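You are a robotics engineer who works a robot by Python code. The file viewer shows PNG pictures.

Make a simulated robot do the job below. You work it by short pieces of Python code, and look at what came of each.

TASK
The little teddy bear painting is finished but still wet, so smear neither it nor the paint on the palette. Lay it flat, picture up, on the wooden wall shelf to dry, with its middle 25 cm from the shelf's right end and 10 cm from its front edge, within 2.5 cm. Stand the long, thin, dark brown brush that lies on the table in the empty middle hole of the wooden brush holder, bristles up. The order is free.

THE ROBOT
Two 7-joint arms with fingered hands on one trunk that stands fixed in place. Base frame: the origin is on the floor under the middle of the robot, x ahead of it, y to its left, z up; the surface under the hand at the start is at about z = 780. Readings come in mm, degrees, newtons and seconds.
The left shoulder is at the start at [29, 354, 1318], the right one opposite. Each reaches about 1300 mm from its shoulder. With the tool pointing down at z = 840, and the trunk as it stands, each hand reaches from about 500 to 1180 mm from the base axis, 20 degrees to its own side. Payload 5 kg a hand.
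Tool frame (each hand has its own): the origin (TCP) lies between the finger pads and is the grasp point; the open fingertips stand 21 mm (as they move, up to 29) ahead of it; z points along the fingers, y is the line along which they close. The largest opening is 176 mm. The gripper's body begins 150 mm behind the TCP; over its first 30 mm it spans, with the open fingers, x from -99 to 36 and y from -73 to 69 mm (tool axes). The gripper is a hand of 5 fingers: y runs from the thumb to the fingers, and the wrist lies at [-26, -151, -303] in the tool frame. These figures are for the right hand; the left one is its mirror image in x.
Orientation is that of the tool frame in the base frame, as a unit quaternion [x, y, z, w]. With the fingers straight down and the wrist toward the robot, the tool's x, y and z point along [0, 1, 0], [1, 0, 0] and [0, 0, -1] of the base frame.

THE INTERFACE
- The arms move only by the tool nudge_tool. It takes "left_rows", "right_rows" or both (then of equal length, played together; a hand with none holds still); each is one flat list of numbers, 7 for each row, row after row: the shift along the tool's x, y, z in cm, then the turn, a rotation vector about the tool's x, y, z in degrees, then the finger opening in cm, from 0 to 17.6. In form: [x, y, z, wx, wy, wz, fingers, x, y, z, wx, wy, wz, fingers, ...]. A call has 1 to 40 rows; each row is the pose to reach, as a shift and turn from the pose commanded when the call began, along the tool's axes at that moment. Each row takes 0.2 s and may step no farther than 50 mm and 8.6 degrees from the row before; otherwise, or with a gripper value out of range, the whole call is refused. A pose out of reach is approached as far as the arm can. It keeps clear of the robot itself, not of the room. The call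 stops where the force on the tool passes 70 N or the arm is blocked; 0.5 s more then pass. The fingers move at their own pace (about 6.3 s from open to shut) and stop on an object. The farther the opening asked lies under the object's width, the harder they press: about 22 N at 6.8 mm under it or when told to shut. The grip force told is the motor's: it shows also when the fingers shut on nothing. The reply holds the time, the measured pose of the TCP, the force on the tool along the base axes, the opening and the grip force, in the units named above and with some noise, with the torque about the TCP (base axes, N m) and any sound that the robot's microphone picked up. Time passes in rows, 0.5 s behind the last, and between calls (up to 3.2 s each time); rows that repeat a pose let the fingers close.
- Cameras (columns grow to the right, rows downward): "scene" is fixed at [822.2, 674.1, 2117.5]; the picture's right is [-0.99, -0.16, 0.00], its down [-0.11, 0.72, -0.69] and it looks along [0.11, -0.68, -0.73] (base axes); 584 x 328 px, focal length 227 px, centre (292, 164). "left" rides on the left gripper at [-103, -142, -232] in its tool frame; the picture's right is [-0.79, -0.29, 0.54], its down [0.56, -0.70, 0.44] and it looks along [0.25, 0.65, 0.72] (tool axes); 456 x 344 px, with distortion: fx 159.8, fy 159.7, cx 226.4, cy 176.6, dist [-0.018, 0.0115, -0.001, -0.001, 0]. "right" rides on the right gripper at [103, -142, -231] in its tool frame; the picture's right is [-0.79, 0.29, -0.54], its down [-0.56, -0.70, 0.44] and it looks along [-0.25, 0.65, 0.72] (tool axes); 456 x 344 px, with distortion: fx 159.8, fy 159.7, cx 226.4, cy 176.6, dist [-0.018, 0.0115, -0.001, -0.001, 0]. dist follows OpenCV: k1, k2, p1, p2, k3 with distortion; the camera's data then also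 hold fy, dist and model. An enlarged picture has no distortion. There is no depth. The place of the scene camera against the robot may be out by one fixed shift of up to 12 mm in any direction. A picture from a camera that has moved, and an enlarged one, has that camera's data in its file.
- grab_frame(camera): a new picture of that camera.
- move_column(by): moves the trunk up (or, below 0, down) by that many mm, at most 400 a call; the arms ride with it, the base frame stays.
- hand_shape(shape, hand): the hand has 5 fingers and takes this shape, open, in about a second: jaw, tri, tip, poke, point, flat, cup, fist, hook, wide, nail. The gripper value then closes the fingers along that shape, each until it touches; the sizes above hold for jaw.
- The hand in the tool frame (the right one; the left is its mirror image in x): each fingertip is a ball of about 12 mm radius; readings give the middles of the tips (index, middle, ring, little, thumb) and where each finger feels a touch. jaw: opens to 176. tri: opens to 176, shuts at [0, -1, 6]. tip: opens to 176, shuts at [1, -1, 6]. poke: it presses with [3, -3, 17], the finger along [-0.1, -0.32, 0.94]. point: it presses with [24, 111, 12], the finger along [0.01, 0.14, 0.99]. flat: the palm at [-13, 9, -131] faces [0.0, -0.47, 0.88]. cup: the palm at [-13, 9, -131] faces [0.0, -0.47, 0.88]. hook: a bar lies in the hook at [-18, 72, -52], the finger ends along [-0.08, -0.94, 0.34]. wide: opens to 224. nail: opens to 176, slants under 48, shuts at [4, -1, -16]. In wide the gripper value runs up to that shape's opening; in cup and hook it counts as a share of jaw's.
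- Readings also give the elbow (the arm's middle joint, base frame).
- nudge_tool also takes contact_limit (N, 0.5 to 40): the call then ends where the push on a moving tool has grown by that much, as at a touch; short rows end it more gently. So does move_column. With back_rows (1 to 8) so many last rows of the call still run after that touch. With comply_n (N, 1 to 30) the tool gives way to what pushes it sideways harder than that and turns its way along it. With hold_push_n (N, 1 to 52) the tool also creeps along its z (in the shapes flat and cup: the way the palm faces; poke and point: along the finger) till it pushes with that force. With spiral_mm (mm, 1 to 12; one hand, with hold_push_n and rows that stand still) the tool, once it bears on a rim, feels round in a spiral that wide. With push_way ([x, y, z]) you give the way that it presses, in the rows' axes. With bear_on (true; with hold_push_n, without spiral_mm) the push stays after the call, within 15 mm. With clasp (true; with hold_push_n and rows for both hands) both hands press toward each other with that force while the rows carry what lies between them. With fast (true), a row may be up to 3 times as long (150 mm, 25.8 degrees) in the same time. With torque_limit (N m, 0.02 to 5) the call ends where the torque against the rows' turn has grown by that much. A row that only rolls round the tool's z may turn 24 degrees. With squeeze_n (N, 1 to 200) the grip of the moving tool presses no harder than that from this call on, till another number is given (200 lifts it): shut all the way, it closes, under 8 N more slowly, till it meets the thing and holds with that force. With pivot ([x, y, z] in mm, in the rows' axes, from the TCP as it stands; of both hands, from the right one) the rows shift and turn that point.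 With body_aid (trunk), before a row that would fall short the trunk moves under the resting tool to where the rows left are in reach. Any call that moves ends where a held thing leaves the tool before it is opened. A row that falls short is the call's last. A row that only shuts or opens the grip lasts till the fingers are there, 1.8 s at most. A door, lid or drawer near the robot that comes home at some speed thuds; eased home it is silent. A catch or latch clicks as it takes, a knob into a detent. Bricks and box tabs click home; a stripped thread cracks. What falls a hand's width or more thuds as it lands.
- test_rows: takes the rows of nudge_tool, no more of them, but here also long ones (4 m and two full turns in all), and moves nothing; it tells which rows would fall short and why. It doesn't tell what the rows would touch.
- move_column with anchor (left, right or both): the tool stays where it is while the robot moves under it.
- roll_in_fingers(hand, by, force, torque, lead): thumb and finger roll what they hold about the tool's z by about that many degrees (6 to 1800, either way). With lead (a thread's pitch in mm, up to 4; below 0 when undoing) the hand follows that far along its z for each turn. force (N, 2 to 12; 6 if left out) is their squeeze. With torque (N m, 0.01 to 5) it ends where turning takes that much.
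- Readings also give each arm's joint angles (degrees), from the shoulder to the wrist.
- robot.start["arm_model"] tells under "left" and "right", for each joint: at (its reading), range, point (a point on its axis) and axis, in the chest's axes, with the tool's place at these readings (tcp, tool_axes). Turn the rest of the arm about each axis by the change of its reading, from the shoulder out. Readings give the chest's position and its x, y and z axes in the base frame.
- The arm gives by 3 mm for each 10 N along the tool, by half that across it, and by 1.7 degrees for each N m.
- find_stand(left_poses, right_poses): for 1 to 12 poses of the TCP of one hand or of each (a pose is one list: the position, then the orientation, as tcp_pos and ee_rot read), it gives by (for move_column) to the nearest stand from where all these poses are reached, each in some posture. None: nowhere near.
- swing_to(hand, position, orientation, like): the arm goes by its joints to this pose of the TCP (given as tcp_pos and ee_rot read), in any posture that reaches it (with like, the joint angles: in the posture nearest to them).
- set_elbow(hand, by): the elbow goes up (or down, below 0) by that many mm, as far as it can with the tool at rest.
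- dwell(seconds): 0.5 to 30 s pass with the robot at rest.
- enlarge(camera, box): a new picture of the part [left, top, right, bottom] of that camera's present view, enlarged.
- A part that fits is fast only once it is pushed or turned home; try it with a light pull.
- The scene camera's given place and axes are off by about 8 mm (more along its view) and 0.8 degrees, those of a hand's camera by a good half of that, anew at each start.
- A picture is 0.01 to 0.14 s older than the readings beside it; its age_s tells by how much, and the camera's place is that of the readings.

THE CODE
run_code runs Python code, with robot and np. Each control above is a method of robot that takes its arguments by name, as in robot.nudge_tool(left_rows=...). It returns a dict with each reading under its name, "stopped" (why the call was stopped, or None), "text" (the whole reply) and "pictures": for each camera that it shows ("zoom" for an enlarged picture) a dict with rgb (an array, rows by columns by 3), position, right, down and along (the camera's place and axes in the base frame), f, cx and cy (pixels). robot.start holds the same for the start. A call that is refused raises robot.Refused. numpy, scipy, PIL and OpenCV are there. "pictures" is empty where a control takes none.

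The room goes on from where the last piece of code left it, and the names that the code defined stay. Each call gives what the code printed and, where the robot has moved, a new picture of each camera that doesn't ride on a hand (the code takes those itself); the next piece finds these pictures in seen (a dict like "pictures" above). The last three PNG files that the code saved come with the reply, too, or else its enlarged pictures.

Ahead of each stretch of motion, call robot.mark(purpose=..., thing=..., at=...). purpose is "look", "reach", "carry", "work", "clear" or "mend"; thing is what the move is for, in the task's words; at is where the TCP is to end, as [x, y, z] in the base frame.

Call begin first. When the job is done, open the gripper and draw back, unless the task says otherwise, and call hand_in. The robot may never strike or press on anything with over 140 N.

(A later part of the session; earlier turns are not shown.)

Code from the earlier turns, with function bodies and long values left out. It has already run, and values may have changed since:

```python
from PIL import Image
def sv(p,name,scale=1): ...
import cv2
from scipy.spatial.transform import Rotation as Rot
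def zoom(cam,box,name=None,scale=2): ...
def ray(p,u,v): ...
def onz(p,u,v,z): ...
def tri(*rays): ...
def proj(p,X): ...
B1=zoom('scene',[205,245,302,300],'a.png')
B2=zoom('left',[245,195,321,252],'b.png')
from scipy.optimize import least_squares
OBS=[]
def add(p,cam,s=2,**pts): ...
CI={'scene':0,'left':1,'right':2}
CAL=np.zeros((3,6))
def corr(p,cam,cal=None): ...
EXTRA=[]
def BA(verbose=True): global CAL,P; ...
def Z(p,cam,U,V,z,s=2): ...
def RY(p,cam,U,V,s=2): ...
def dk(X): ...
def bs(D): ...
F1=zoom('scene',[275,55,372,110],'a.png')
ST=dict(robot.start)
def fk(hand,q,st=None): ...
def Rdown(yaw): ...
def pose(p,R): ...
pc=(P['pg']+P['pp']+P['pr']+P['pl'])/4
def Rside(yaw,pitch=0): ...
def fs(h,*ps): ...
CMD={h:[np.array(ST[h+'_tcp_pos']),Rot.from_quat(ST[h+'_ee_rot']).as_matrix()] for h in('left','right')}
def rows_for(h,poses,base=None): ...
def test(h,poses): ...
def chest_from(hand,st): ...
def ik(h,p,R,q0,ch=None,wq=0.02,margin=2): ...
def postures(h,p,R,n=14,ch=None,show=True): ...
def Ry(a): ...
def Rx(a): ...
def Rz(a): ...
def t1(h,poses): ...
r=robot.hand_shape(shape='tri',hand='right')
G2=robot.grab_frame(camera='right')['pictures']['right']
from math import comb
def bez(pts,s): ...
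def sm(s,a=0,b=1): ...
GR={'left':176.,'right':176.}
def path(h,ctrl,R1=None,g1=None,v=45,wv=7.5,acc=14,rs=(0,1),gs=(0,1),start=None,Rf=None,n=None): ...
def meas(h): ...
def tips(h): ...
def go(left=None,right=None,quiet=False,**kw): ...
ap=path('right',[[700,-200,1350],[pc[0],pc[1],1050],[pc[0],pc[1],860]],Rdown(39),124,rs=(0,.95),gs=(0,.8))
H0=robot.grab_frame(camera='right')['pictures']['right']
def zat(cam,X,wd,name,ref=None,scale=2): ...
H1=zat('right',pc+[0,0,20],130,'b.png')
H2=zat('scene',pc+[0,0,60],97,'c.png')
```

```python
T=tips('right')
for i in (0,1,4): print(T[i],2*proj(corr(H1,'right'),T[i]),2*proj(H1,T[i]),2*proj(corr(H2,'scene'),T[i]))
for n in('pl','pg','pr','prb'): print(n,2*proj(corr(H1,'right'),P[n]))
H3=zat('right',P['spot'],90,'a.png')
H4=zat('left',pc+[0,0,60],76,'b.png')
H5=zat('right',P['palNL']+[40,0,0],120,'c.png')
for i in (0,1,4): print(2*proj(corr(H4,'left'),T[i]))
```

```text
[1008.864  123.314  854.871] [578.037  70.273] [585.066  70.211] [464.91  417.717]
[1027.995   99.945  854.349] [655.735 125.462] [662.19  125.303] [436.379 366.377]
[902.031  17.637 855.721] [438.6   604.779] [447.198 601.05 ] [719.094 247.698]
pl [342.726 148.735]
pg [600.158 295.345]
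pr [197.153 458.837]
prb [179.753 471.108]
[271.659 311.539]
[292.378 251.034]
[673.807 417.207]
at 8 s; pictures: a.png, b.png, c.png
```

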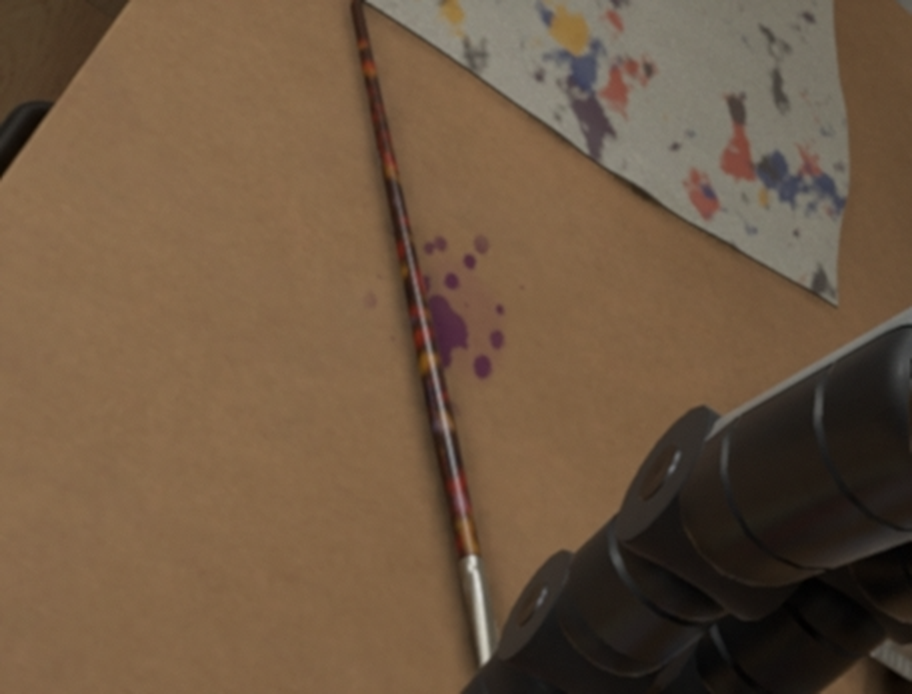

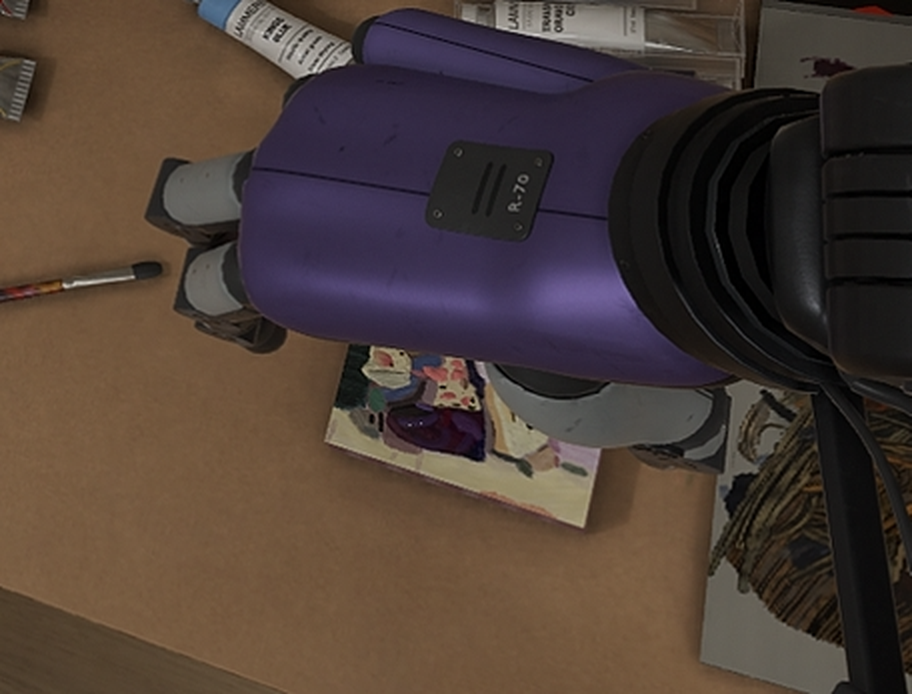

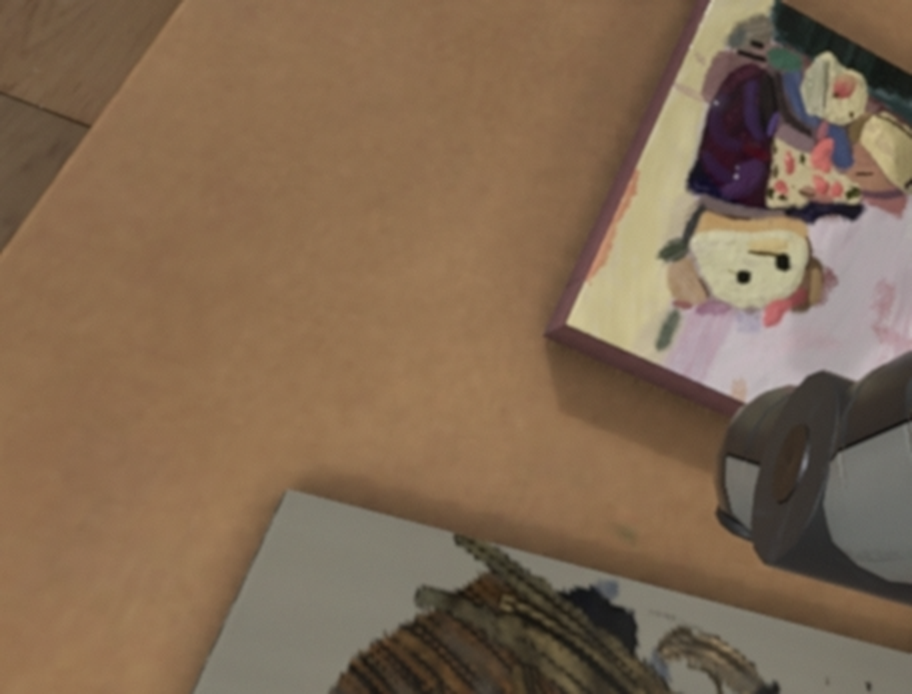

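```python
add(H1,'right',pl=(362,177),pg=(623,325),pr=(215,503),prb=(195,514),ti=(565,86),tm=(647,138))
add(H3,'right',spot=(483,367),bfer=(469,559),bend=(358,2),spot2=(497,340),spot3=(451,281),spot4=(470,261),rag=(837,305))
add(B1,'scene',spot2=(464,305),spot3=(463,358),spot4=(432,371),rag=(82,253))
add(B2,'left',spot2=(399,273),spot3=(369,303),spot4=(347,290),rag=(242,17))
add(H5,'right',palNL=(288,490))
add(H2,'scene',pl=(553,519),pr=(727,410),pp=(618,255),tt=(719,278),ti=(463,450))
add(H4,'left',pl=(325,441),pr=(585,527),ti=(266,330))
KNOWN={'ti':(T[0],1.2),'tm':(T[1],1.2),'tt':(T[4],1.5)}
NU={}
def pkey(p): return tuple(np.round(np.r_[p['position'],np.array(p['along'])*1000],1))
def corr(p,cam,cal=None,nu=None):
    c=(CAL if cal is None else cal)[CI[cam]]+(NU if nu is None else nu).get(pkey(p),0)
    M=np.array([p['right'],p['down'],p['along']],float).T
    U,_,Vt=np.linalg.svd(M);M=U@Vt
    q=dict(p);q['position']=np.array(p['position'])+M@c[:3]
    M2=M@Rot.from_rotvec(np.radians(c[3:])).as_matrix()
    q['right'],q['down'],q['along']=M2.T
    return q
def BA(verbose=True,only=None):
    global CAL,P,NU
    names=sorted({o[0] for o in OBS})
    names=[n for n in names if np.ptp([o[1]['position'] for o in OBS if o[0]==n],axis=0).max()>40 or n in KNOWN]
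    X0=[KNOWN[n][0] if n in KNOWN else tri(*[ray(corr(o[1],o[2]),o[3],o[4]) for o in OBS if o[0]==n])[0] for n in names]
    ob=[o for o in OBS if o[0] in names]
    keys=sorted({pkey(o[1]) for o in ob if o[2]!='scene'});nk=len(keys)
    sig=np.array([[8,8,12,.5,.5,.5],[3,3,4,.3,.3,.3],[3,3,4,.3,.3,.3]]);sn=np.array([.6,.6,.6,.12,.12,.12])
    def un(x): return x[:18].reshape(3,6),dict(zip(keys,x[18:18+6*nk].reshape(-1,6))),dict(zip(names,x[18+6*nk:].reshape(-1,3)))
    def res(x,det=False):
        cal,nu,X=un(x);r=[];cache={}
        for n,p,cam,u_,v_ in ob:
            if id(p) not in cache: cache[id(p)]=corr(p,cam,cal,nu)
            s=np.hypot(0.6,p['f']*0.0003)*(2.5 if n in KNOWN else 1)
            r+=list((proj(cache[id(p)],X[n])-[u_,v_])/s)
        if det: return np.array(r).reshape(-1,2)
        r+=list((cal/sig).ravel())
        for k in keys: r+=list(nu[k]/sn)
        for n in names:
            if n in KNOWN: r+=list((X[n]-KNOWN[n][0])/KNOWN[n][1])
        for f in EXTRA: r+=list(np.atleast_1d(f(X)))
        return np.array(r)
    s=least_squares(res,np.r_[CAL.ravel(),np.ravel([NU.get(k,np.zeros(6)) for k in keys]),np.ravel(X0)],loss='soft_l1',f_scale=2,x_scale='jac',max_nfev=30)
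    CAL,NU,P=un(s.x);d=res(s.x,True)
    if verbose:
        print(CAL);print(np.array(list(NU.values())))
        for n in (only or names): print(n,np.round(P[n],1),np.round(dk(P[n])[:2],1),[round(float(np.linalg.norm(e)),1) for e,o in zip(d,ob) if o[0]==n])
BA()
```

```text
[[ 4.341  0.923 15.206  0.242  0.432  0.076]
 [-0.06  -1.67  -1.134  0.211  0.293 -0.108]
 [ 3.613 -3.197  3.613  0.09   0.322 -0.023]]
[[ 0.081  0.062  0.058 -0.011  0.082  0.037]
 [-0.047  0.004 -0.009  0.003 -0.012  0.023]
 [ 0.045 -0.069 -0.017  0.029  0.055 -0.041]
 [ 0.043 -0.177  0.017  0.025 -0.032 -0.041]]
bend [1161.   400.6  782.9] [-1105.9   534.1] [0.5, 0.6, 0.8, 0.8]
bfer [1089.2  192.3  784.8] [-908.2  631.3] [0.7, 0.5, 1.4, 0.5]
btip [1073.8  145.4  785.4] [-864.2  653.8] [0.7, 0.5, 0.9]
h1 [ 920.7 -548.5  851.5] [-266.4 1038. ] [0.1, 0.1]
h2 [ 898.1 -571.   851.1] [-234.6 1038. ] [0.3, 0.2]
h3 [ 875.5 -594.2  850.6] [-202.1 1038.6] [0.0, 0.0]
knob [ 670.3 -529.5  883.2] [-102.2  848.1] [0.3, 0.2]
knot [1420.4 -122.3 1430.8] [-921.3 1087.9] [0.5, 0.8, 0.2]
palNL [833.2  54.7 783.5] [-629.6  548.5] [0.4, 0.4, 0.3]
palNR [ 557.5 -242.2  786.4] [-224.8  564.8] [1.0, 0.8]
pearL [1324.  -248.2 1431.3] [-764.2 1109.3] [0.6, 0.3, 0.6]
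pearR [1252.  -319.7 1432. ] [-662.8 1109.3] [0.8, 0.7, 0.6]
pg [1034.6   53.4  798.6] [-771.5  691.4] [0.6, 0.5, 0.6, 0.1]
pl [966.7 128.4 798.7] [-776.2  590.3] [0.9, 0.3, 1.0, 0.2, 1.4, 0.6]
plumL [1203.  -368.9 1431.6] [-593.3 1109.6] [1.1, 0.3, 0.4]
plumR [1131.5 -439.9 1432.1] [-492.6 1109.6] [0.1, 0.1]
pp [959.9 -15.  798.7] [-670.3  687.2] [0.2, 0.0, 0.2, 0.4]
pr [891.3  60.  799.4] [-674.6  585.7] [0.2, 0.6, 1.0, 0.2, 0.1, 0.6]
prb [891.3  59.9 783.1] [-674.4  585.8] [0.3, 0.9, 0.3]
rag [1331.7  271.2  782.1] [-1135.8   746.3] [0.2, 0.3, 0.5]
sBL [1550.3 -139.  1430.3] [-1001.8  1191.4] [1.0, 0.2, 0.6]
sFL [1412.3   -1.1 1429.8] [-1001.    996.3] [1.1, 0.2, 1.0]
sFLb [1412.5    0.  1410.3] [-1002.    995.6] [0.7, 0.3, 0.3]
spot [1135.3  256.5  780.5] [-986.1  618.3] [0.3, 0.0, 0.2, 0.1]
spot2 [1147.3  266.1  780.2] [-1001.4   620. ] [0.1, 0.3, 0.0]
spot3 [1140.9  288.7  780.3] [-1012.7   599.4] [0.2, 0.3, 0.1]
spot4 [1153.3  296.1  780.3] [-1026.8   602.8] [0.1, 0.1, 0.2]
ti [1008.1  123.   854.4] [-801.8  623.3] [0.0, 0.8, 1.5]
tm [1028.3  100.   854.6] [-799.9  653.8] [0.3]
tt [902.1  18.2 855.4] [-652.7  622.9] [0.5]
wcan [ 522.7 -449.5  800.5] [-53.9 687.3] [0.1, 0.1]
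wcan2 [ 447.8 -380.4  800.2] [-49.5 585.4] [1.0, 0.7]
at 8 s; pictures: none, as the robot has not moved
```

```python
def tool_plane(h,p,cam,U,V,ax,val):
    o,d=RY(p,cam,U,V);pp_,R=meas(h);o=R.T@(o-pp_);d=R.T@d;return o+d*(val-o[ax])/d[ax]
for x in (12,15,18): print('thumb IP',tool_plane('right',H1,'right',423,632,0,x),'MCP',tool_plane('right',H1,'right',572,537,0,x+3))
for x in (25,28,31): print('DIP',tool_plane('right',H3,'right',537,603,0,x),'PIP',tool_plane('right',H3,'right',660,475,0,x))
I1=zat('right',T[4]+[0,0,30],80,'a.png')
I2=zat('scene',T[4]+[0,0,30],50,'b.png')
I3=zat('right',T[0]+[0,0,30],80,'c.png')
pc=(P['pg']+P['pp']+P['pr']+P['pl'])/4
e1=(P['pg']-P['pp']+P['pl']-P['pr'])/2;e2=(P['pg']-P['pl']+P['pp']-P['pr'])/2
print(pc,np.linalg.norm(e1),np.linalg.norm(e2),np.degrees(np.arctan2(e1[1],e1[0])),np.degrees(np.arctan2(e2[1],e2[0])))
```

```text
thumb IP [ 12.    -84.035 -23.685] MCP [ 15.    -74.531 -73.822]
thumb IP [ 15.    -85.791 -30.709] MCP [ 18.    -76.68  -79.344]
thumb IP [ 18.    -87.548 -37.733] MCP [ 21.    -78.829 -84.866]
DIP [25.    91.772 -9.08 ] PIP [ 25.    101.035 -46.729]
DIP [ 28.     82.784 -17.88 ] PIP [ 28.     91.682 -54.045]
DIP [ 31.     73.795 -26.68 ] PIP [ 31.     82.329 -61.36 ]
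[963.145  56.705 798.869] 101.52142407824691 101.4115731862043 42.339570603970586 -47.70093181370482
at 8 s; pictures: a.png, b.png, c.png
```

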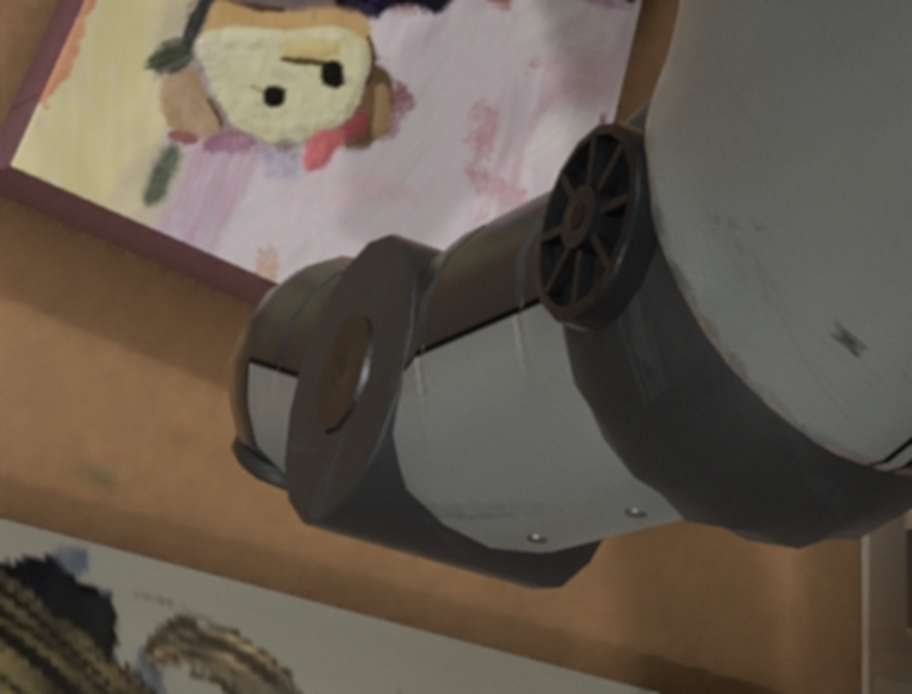

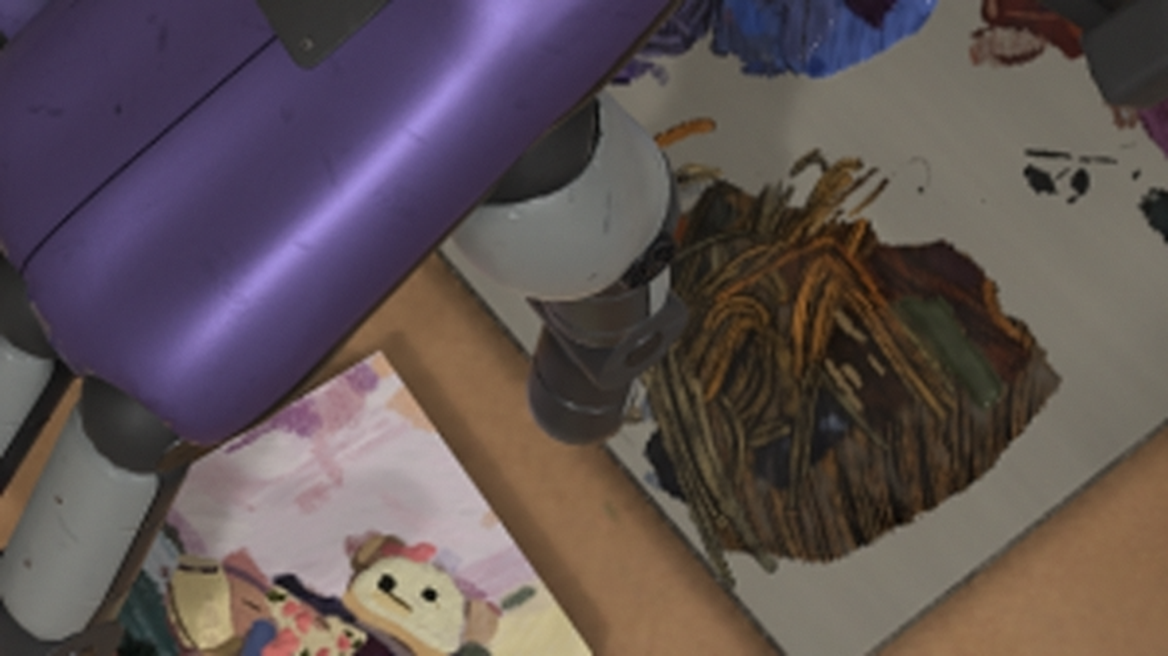

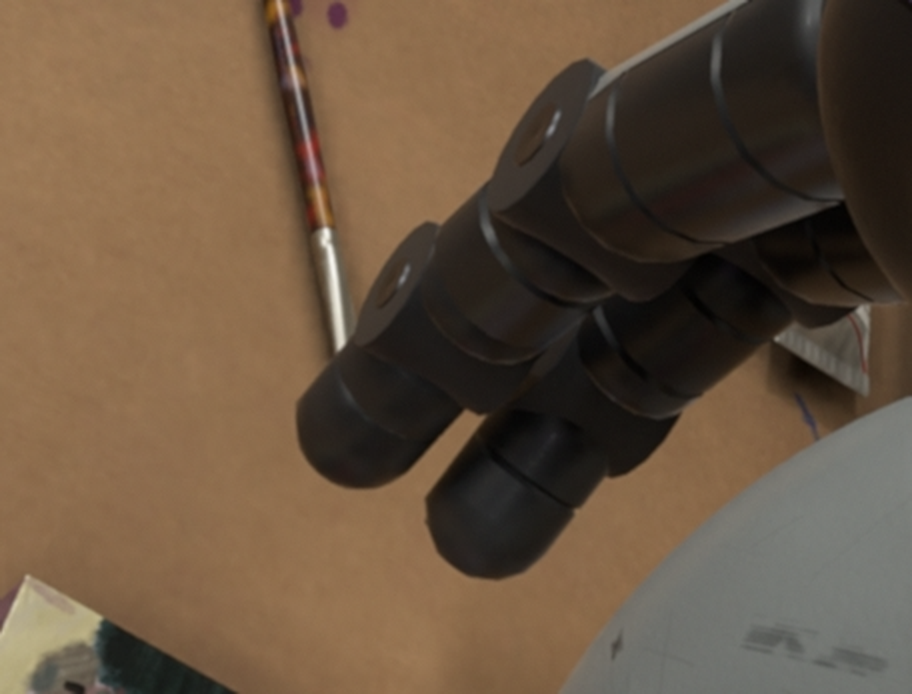

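```python
def resync(h,k=0.7):
    m=meas(h);p,R=CMD[h]
    CMD[h]=[p+k*(m[0]-p),Rot.from_rotvec(k*Rot.from_matrix(m[1]@R.T).as_rotvec()).as_matrix()@R]
resync('right')
Rg=Rdown(39.3)
gp=np.array([pc[0],pc[1],0])+0.7*Rg[:,1]
dn=path('right',[gp+[0,0,845],gp+[0,0,835],gp+[0,0,803]],Rg,116,v=5,acc=2.5,gs=(0,.5))
dn+=[(gp+[0,0,z],Rg,116) for z in np.arange(802,795.9,-.8)]
print(len(dn),t1('right',dn))
if t1('right',dn).startswith('every'):
    robot.mark(purpose='reach',thing='teddy bear painting',at=[float(gp[0]),float(gp[1]),800.0])
    go(right=dn,contact_limit=2.5)
    print(tips('right'))
    J1=zat('right',pc,150,'a.png');J2=zat('scene',pc+[0,0,20],70,'b.png')
```

```text
22 every row is in reach
right err [-1.687 -1.248  5.5  ] [0.251 0.262 0.133]
stopped: stopped in row 20 (right hand): the force on the tool changed by as much as was asked; the commanded pose now lies on the row's line, as far along as the tool got
time: 12.1
right_tcp_pos: [962.0, 55.9, 801.9]
right_ee_rot: [0.427, 0.904, 0.001, -0.003]
right_ft_force: [-0.1, 0.8, 1.5]
right_torque: [0.07, -0.03, 0.05]
right_width: 115.6
right_gripper_force: 0.0
right_shape: tri
right_fingertips: [[15.4, 70.4, 6.9], [-14.6, 69.4, 7.5], [-43.9, -12.6, -97.0], [-63.8, -13.4, -107.6], [-0.3, -71.8, 4.2]]
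right_touch: [-, [-22.8, 69.2, 20.8], -, -, -]
right_joint angles: [81.7, 5.9, -97.4, 52.8, -101.5, 40.0, -167.2]
right_elbow: [519.7, -369.8, 1222.8]
right joints allow a turn about the tool's z of: [80.0, 0.0]
trunk travel left (down, up): [-476.0, 325.0]
chest position: [28.6, -0.7, 1316.9]
chest axes: [[0.9986, 0.0, -0.052], [0.0, 1.0, -0.0001], [0.052, 0.0001, 0.9986]]
stopped in row 20 (right hand): the force on the tool changed by as much as was asked; the commanded pose now lies on the row's line, as far along as the tool got
[[1006.562  112.541  795.044]
 [1024.841   88.738  794.256]
 [ 980.595   13.566  898.632]
 [ 992.666   -2.358  909.107]
 [ 906.715   10.081  797.752]]
at 12 s; pictures: scene, a.png, b.png
```

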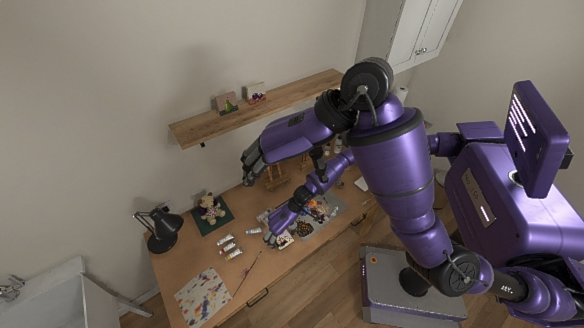

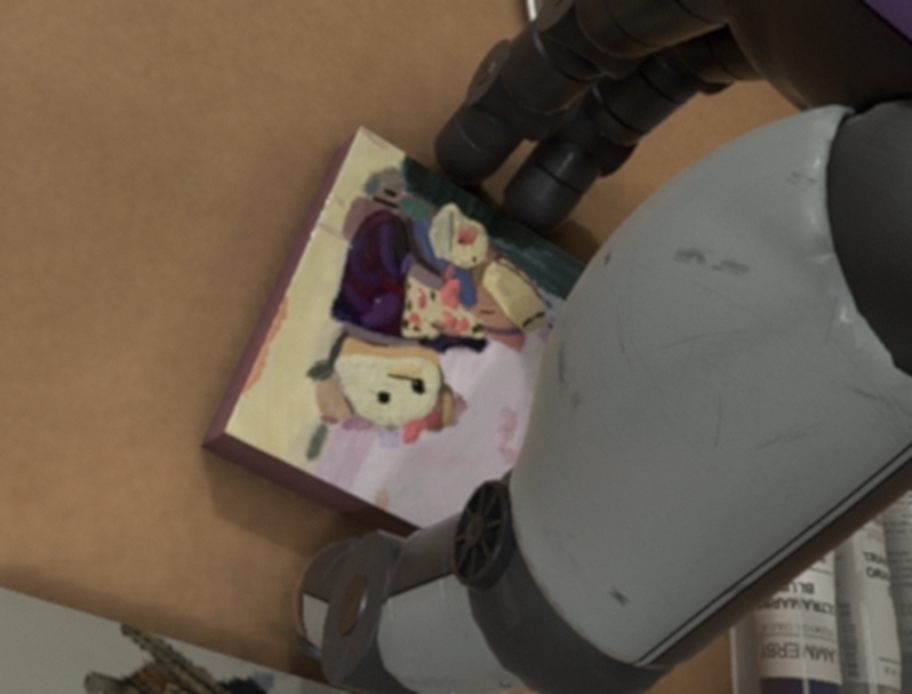

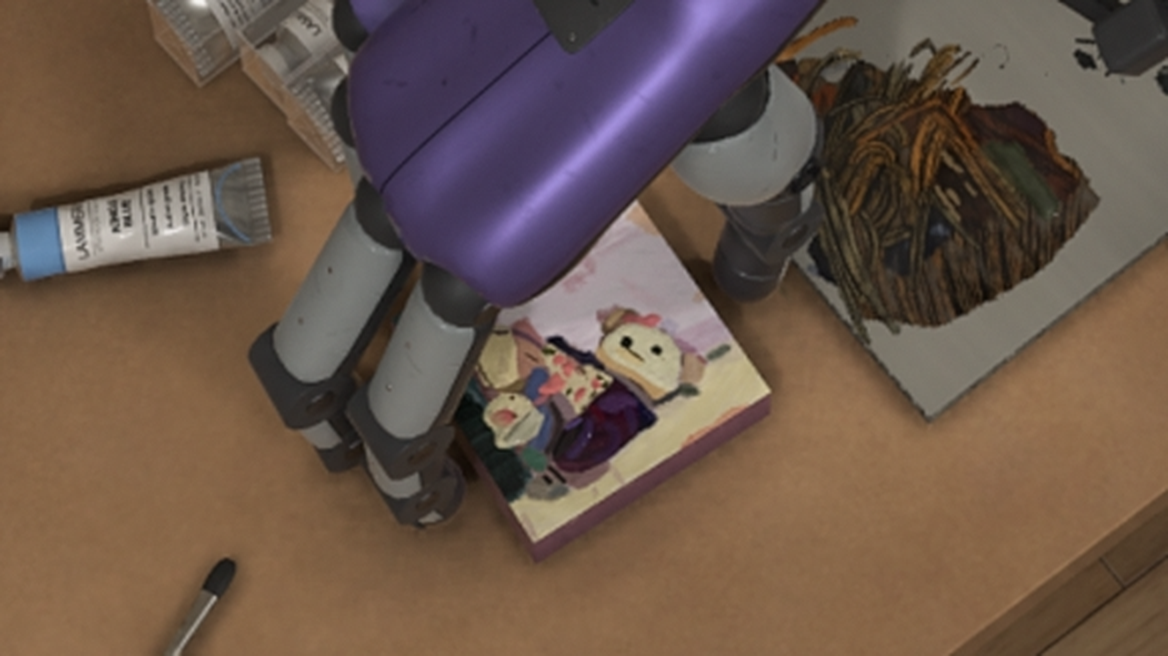

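```python
def piv(h,pt,Rl,d=(0,0,0)):
    p,R=CMD[h];c=p+R@np.array(pt,float);R2=R@Rl
    return c-R2@np.array(pt,float)+np.array(d),R2
ps=[(*piv('right',[0,70,20],Rx(-1.15*k),[0,0,0.1*k]),116) for k in (.35,.7,1)]
print(t1('right',ps))
go(right=ps,contact_limit=3)
print(tips('right'))
J1=zat('right',tips('right')[4],80,'a.png');J2=zat('right',tips('right')[0],70,'b.png')
```

```text
every row is in reach
right err [ 1.106  1.14  -0.191] [-0.671  0.477  0.26 ]
stopped: stopped in row 3 (right hand): the force on the tool changed by as much as was asked; the commanded pose now lies on the row's line, as far along as the tool got
time: 13.3
right_tcp_pos: [962.8, 56.8, 800.4]
right_ee_rot: [0.425, 0.905, 0.003, 0.0]
right_ft_force: [-0.4, 0.2, -1.5]
right_torque: [0.0, -0.02, 0.03]
right_width: 115.9
right_gripper_force: 0.0
right_shape: tri
right_fingertips: [[15.4, 70.4, 6.9], [-14.6, 69.4, 7.5], [-43.9, -12.6, -97.0], [-63.8, -13.4, -107.6], [-0.3, -71.8, 4.2]]
right_joint angles: [81.7, 6.2, -97.7, 53.5, -102.1, 39.5, -166.5]
right_elbow: [520.1, -372.9, 1220.8]
right joints allow a turn about the tool's z of: [80.0, 0.0]
trunk travel left (down, up): [-476.0, 325.0]
chest position: [28.7, -0.7, 1316.9]
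chest axes: [[0.9986, 0.0, -0.052], [0.0, 1.0, -0.0001], [0.052, 0.0001, 0.9986]]
stopped in row 3 (right hand): the force on the tool changed by as much as was asked; the commanded pose now lies on the row's line, as far along as the tool got
[[1007.156  113.646  793.922]
 [1025.547   89.925  793.24 ]
 [ 980.892   14.445  897.218]
 [ 992.958   -1.437  907.763]
 [ 907.751   10.74   795.809]]
at 13 s; pictures: scene, a.png, b.png
```

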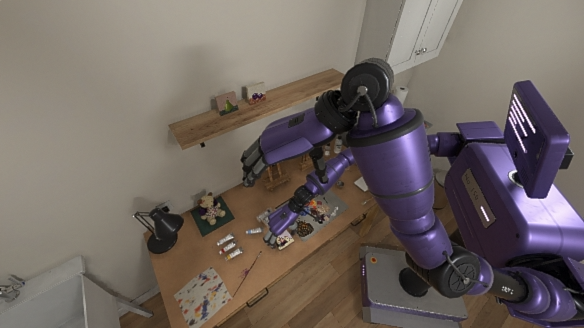

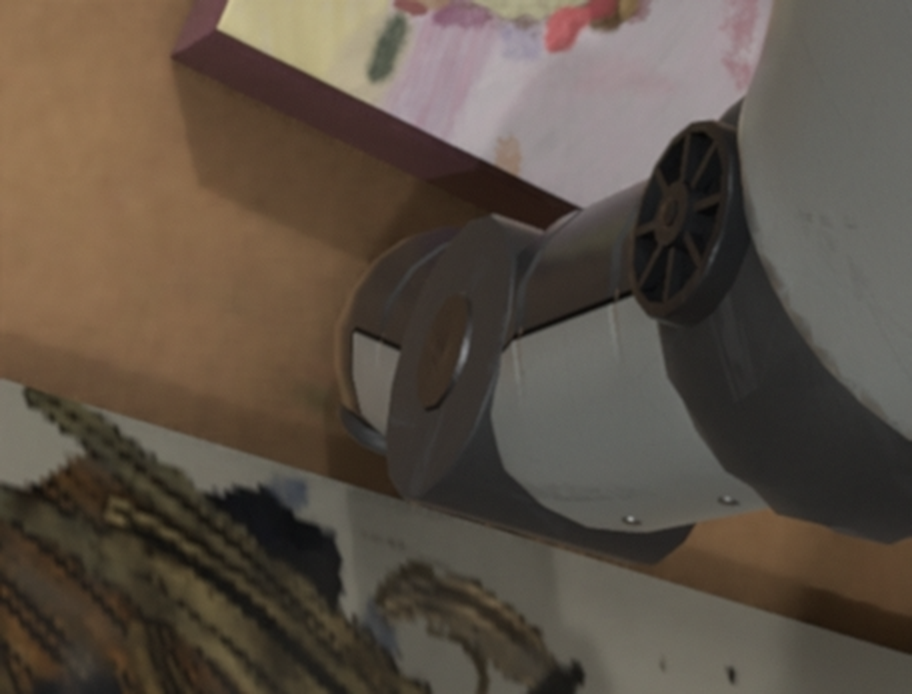

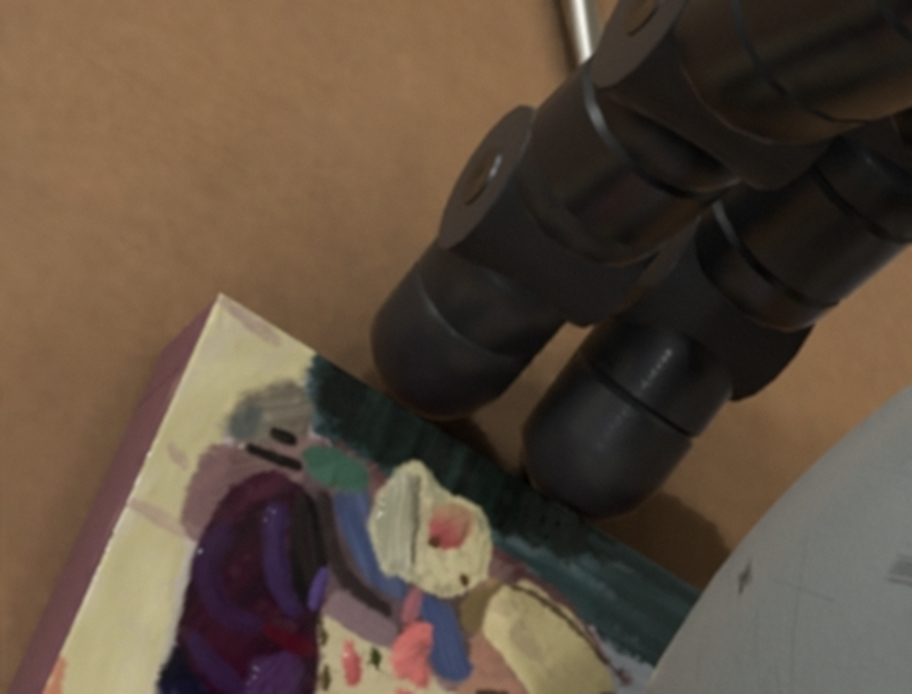

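```python
ps=[(*piv('right',[0,70,20],Rx(-0.6*k)),116) for k in (.6,1)]
ps+=[(ps[-1][0],ps[-1][1],92)]*3
go(right=ps,squeeze_n=8)
print(tips('right'))
J1=zat('right',pc,150,'a.png');J2=zat('scene',pc+[0,0,20],70,'b.png')
```

```text
right err [ 1.056 -1.873  2.735] [-0.582  0.305 -0.36 ]
stopped: None
time: 15.5
right_tcp_pos: [963.7, 54.8, 802.4]
right_ee_rot: [0.428, 0.904, 0.002, 0.002]
right_ft_force: [0.4, 0.3, 2.8]
right_mean force: [-0.96, -0.56, 3.45]
right_torque: [-0.2, 0.27, -0.01]
right_width: 97.0
right_gripper_force: 7.8
right_shape: tri
right_fingertips: [[14.8, 59.0, 7.3], [-15.2, 61.4, 6.7], [-43.3, -10.8, -112.7], [-65.1, -11.6, -123.1], [0.6, -62.6, 5.9]]
right_touch: [[15.1, 48.9, 7.4], [-15.3, 50.0, 7.5], -, -, [3.4, -57.9, 11.0]]
right_joint angles: [81.9, 6.3, -97.9, 53.8, -102.8, 39.5, -165.5]
right_elbow: [520.9, -372.7, 1222.5]
right joints allow a turn about the tool's z of: [80.0, 0.0]
trunk travel left (down, up): [-476.0, 325.0]
chest position: [28.4, -0.8, 1316.9]
chest axes: [[0.9987, 0.0, -0.0518], [0.0, 1.0, 0.0], [0.0518, 0.0, 0.9987]]
[[ 999.996  103.655  795.386]
 [1020.862   81.969  796.056]
 [ 982.188   14.247  915.123]
 [ 995.33    -3.142  925.56 ]
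 [ 914.93    15.601  796.166]]
at 16 s; pictures: scene, a.png, b.png
```

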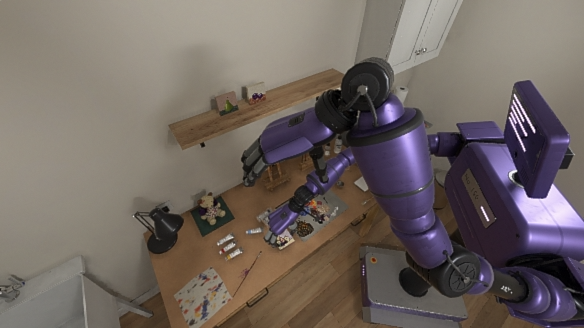

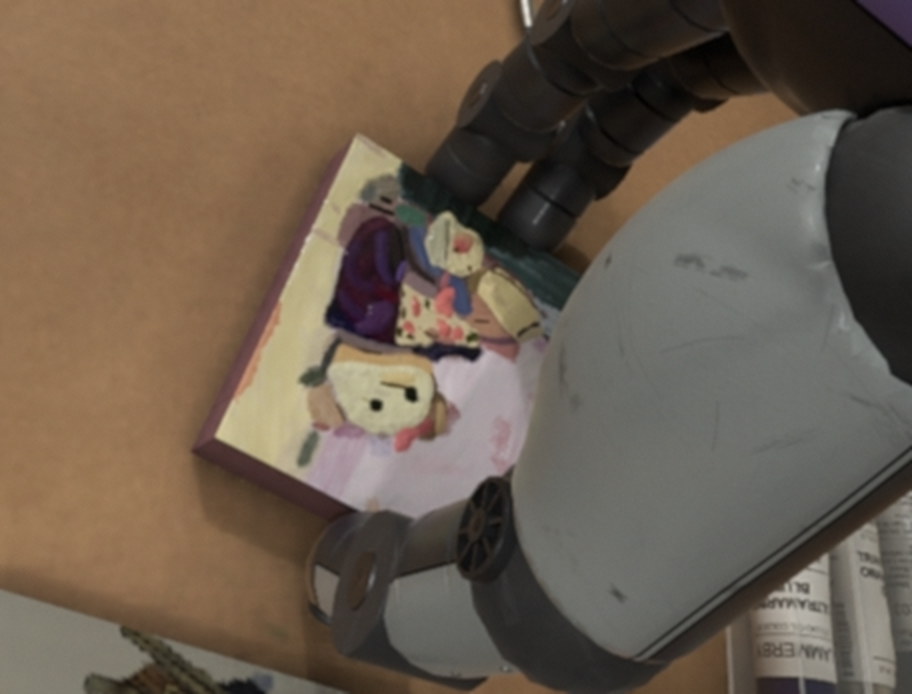

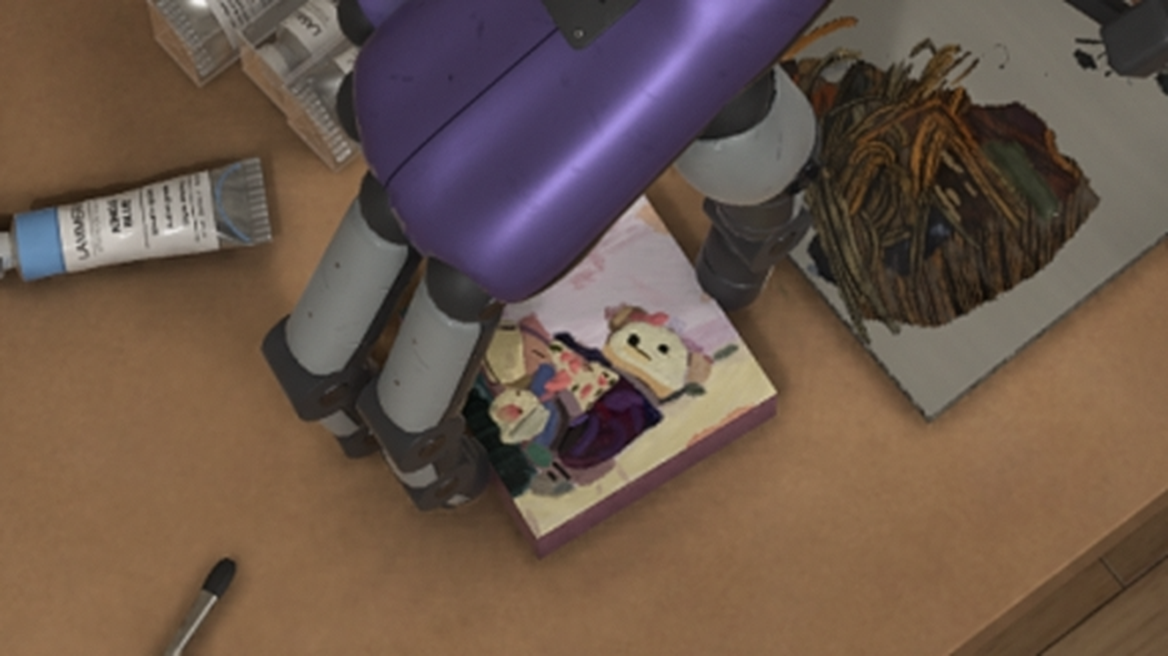

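```python
zs=1431.5
sBR=Z(F1,'scene',693,157,zs);print('sBR',dk(sBR),dk(Z(F1,'scene',815,217,zs)),'front',dk(Z(F1,'scene',772,355,zs)),dk(Z(F1,'scene',400,500,zs)),'back',dk(Z(F1,'scene',0,392,zs)))
zg=802.4-780.5
tgt=bs([-160,1090,zs+zg])
p0,R0=CMD['right'];Rlev=meas('right')[1]
def yawR(R,d): return Rz(d)@R
for yaw in (-51,-70,-85,-95,-105):
    R1=yawR(Rlev,yaw-39.3)
    cp=path('right',[p0+[0,0,250],bs([-330,700,1500]),bs([-160,930,1490])],R1,92,rs=(.1,1),acc=9)
    fin=[(tgt+[0,0,25],R1,92),(tgt,R1,92)]
    print(yaw,len(cp),t1('right',cp+fin))
print(np.round([dk(c[0]) for c in cp]))
```

```text
sBR [  92.918 1193.932 1431.5  ] [  95.12  1097.832 1431.5  ] front [ -36.326  996.942 1431.5  ] [-282.434  996.885 1431.5  ] back [-380.575 1195.992 1431.5  ]
-51 28 every row is in reach
-70 28 every row is in reach
-85 28 every row is in reach
-95 29 every row is in reach
-105 30 right hand would fall short: row 31, 32 (row 31: joint 3, 4, 6 at its end (1 is at the shoulder); short by 30.0 mm and 1.0 degrees; the last pose is in reach with the trunk moved by 50.0 mm; with body_aid the robot looks for a place from which the rows are in reach)
[[-723.  638.  806.]
 [-722.  638.  821.]
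 [-719.  639.  844.]
 [-713.  640.  876.]
 [-701.  642.  915.]
 [-686.  645.  956.]
 [-668.  649.  996.]
 [-648.  654. 1034.]
 [-627.  660. 1072.]
 [-604.  666. 1108.]
 [-582.  672. 1142.]
 [-560.  679. 1172.]
 [-538.  686. 1201.]
 [-516.  694. 1229.]
 [-494.  702. 1255.]
 [-472.  711. 1280.]
 [-450.  720. 1304.]
 [-427.  730. 1328.]
 [-404.  741. 1350.]
 [-380.  753. 1372.]
 [-355.  766. 1394.]
 [-329.  782. 1414.]
 [-301.  799. 1435.]
 [-271.  821. 1454.]
 [-239.  846. 1471.]
 [-210.  873. 1482.]
 [-188.  896. 1488.]
 [-173.  913. 1490.]
 [-164.  925. 1490.]
 [-160.  930. 1490.]]
at 16 s; pictures: scene
```

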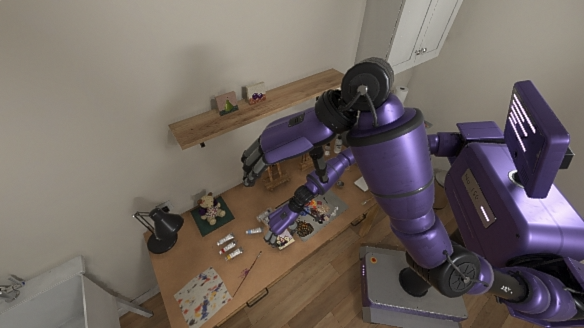

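```python
pm,Rm=meas('right')
K1=zat('left',pm+Rm@[0,60,-50],50,'a.png');K2=zat('scene',pm+Rm@[0,60,-50],50,'b.png');K3=zat('right',pm+Rm@[15,80,-50],80,'c.png')
def draw(p,cam,name,segs=(),pts=(),scale=2):
    im=np.array(Image.fromarray(np.asarray(p['rgb']).astype(np.uint8)).resize((p['rgb'].shape[1]*scale,p['rgb'].shape[0]*scale),Image.LANCZOS))
    q=corr(p,cam)
    f=lambda X:tuple(int(round(x*16)) for x in proj(q,X)*scale-.5)
    for a,b,c in segs: cv2.line(im,f(a),f(b),c,1,cv2.LINE_AA,4)
    for a,c in pts: cv2.circle(im,f(a),48,c,1,cv2.LINE_AA,4)
    Image.fromarray(im).save(name)
sg=[(pm+Rm@[-50,y,-50],pm+Rm@[50,y,-50],c) for y,c in((90,(0,255,0)),(100,(255,0,0)))]+[(pm+Rm@[x,60,-50],pm+Rm@[x,110,-50],(0,255,255)) for x in(-30,30)]
draw(K1,'left','a.png',sg);draw(K2,'scene','b.png',sg)
```

```text
at 16 s; pictures: c.png, a.png, b.png
```

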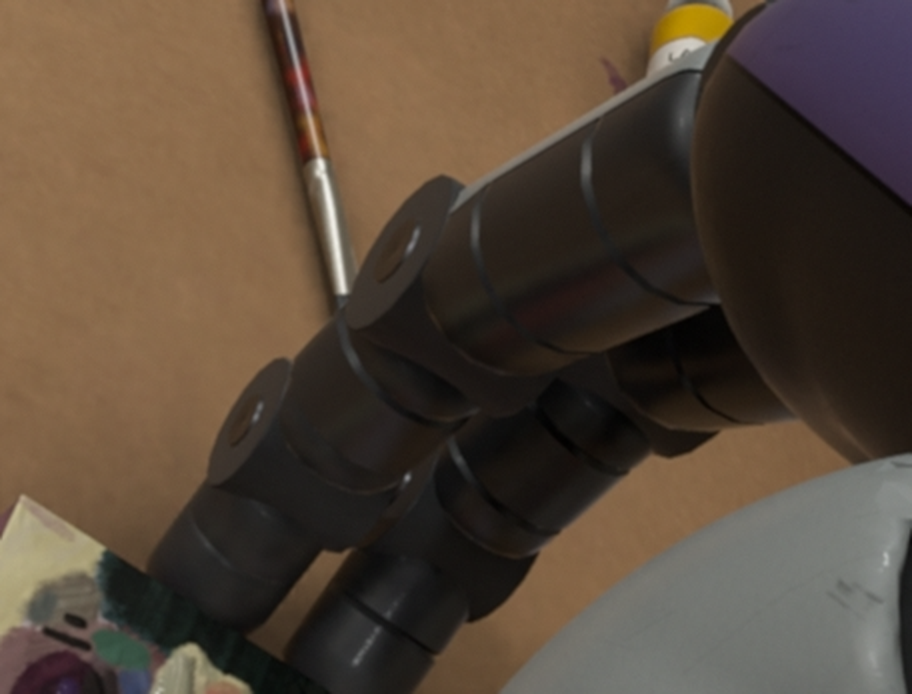

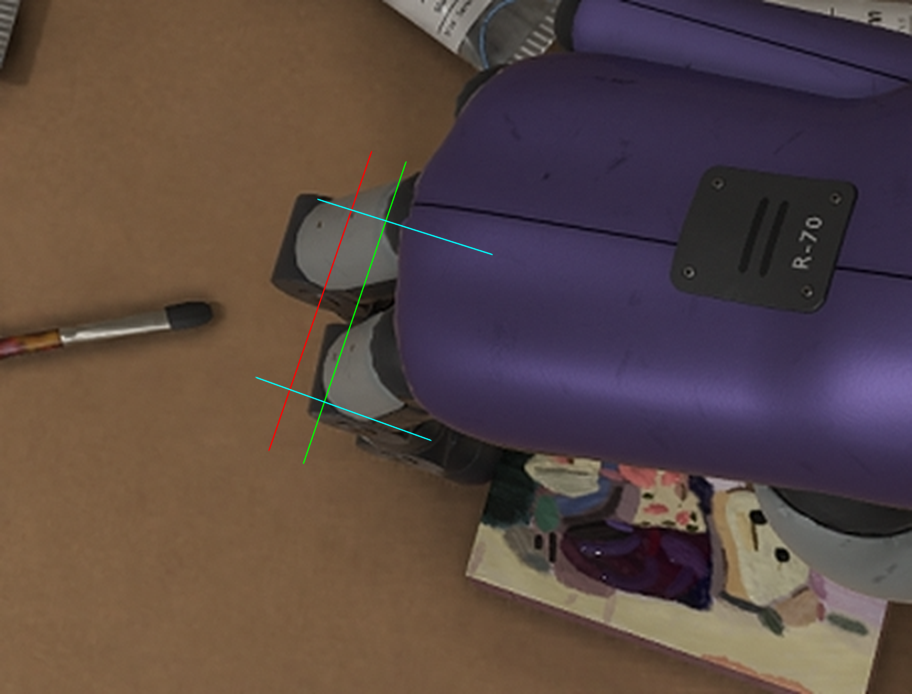

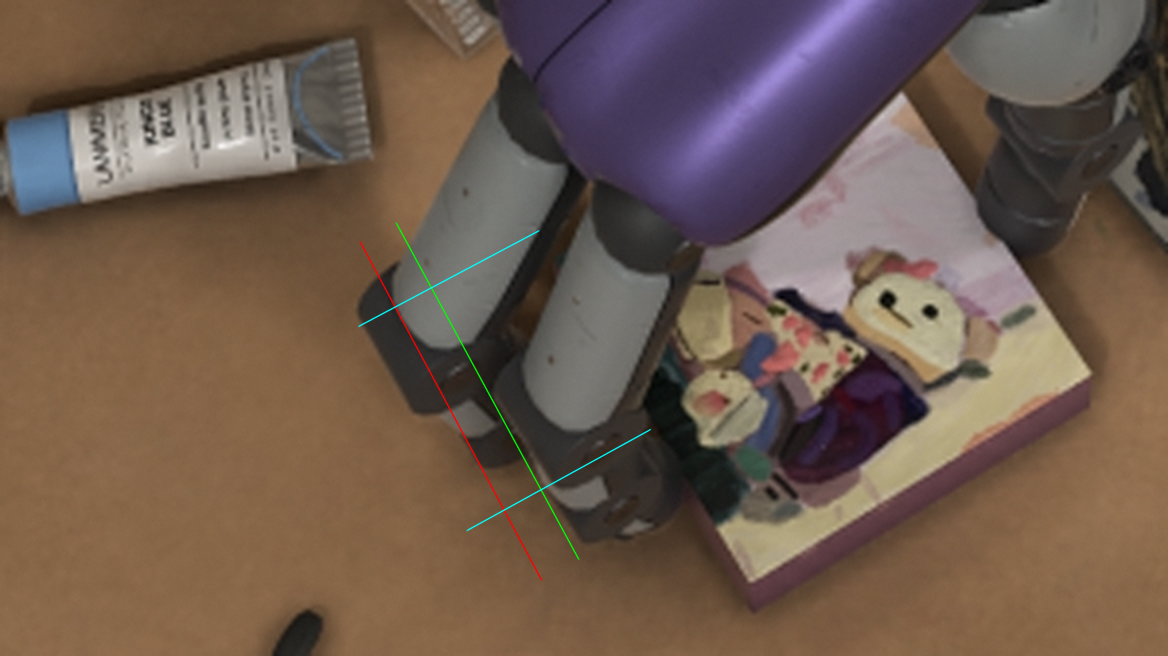

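```python
Rs=yawR(Rlev,-94-39.3)
cp=path('right',[p0+[0,0,250],bs([-300,700,1520]),bs([-157,990,1490])],Rs,92,rs=(.1,1),acc=8)
tgt=bs([-157,1094,zs+zg])
print(len(cp),t1('right',cp+[(tgt+[0,0,15],Rs,92),(tgt,Rs,92),(tgt+[0,0,40],Rs,92)]))
print(np.round([dk(c[0]) for c in cp[18:]]))
robot.mark(purpose='carry',thing='teddy bear painting',at=[float(x) for x in tgt])
go(right=cp,squeeze_n=8)
pm,Rm=meas('right')
M0=robot.grab_frame(camera='right')['pictures']['right'];sv(M0,'a.png',2)
M1=zat('right',pm,150,'b.png');M2=zat('scene',tgt,97,'c.png')
```

```text
30 right hand would fall short: row 33 (row 33: the arm is stretched; short by 11.0 mm and 0.0 degrees; the last pose is in reach with the trunk moved by 50.0 mm; with body_aid the robot looks for a place from which the rows are in reach)
[[-383.  760. 1366.]
 [-357.  777. 1389.]
 [-329.  795. 1412.]
 [-300.  817. 1434.]
 [-271.  842. 1454.]
 [-241.  871. 1470.]
 [-214.  902. 1483.]
 [-192.  931. 1489.]
 [-176.  955. 1491.]
 [-166.  973. 1491.]
 [-159.  985. 1490.]
 [-157.  990. 1490.]]
right err [-6.681  0.987 -1.   ] [-0.178 -0.573 -0.27 ]
stopped: None
time: 22.8
right_tcp_pos: [802.5, -590.6, 1489.0]
right_ee_rot: [0.999, -0.037, 0.004, 0.004]
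right_ft_force: [-0.4, 0.4, -0.6]
right_torque: [-0.07, -0.02, -0.04]
right_width: 96.4
right_gripper_force: 8.0
right_shape: tri
right_fingertips: [[14.8, 59.0, 7.3], [-15.2, 61.4, 6.7], [-43.8, -7.2, -114.8], [-64.3, -10.6, -122.8], [0.6, -63.2, 5.0]]
right_touch: [[14.8, 50.1, 6.8], [-16.1, 50.4, 6.7], -, -, [-0.3, -51.0, 5.0]]
right_joint angles: [143.7, 26.6, -132.1, 57.0, -84.4, 114.5, -79.8]
right_elbow: [331.9, -551.4, 1660.9]
right joints allow a turn about the tool's z of: [10.0, -100.0]
trunk travel left (down, up): [-476.0, 325.0]
chest position: [28.5, -0.8, 1317.1]
chest axes: [[0.9987, 0.0001, -0.0518], [-0.0001, 1.0, 0.0], [0.0518, 0.0, 0.9987]]
at 23 s; pictures: scene, a.png, b.png, c.png
```

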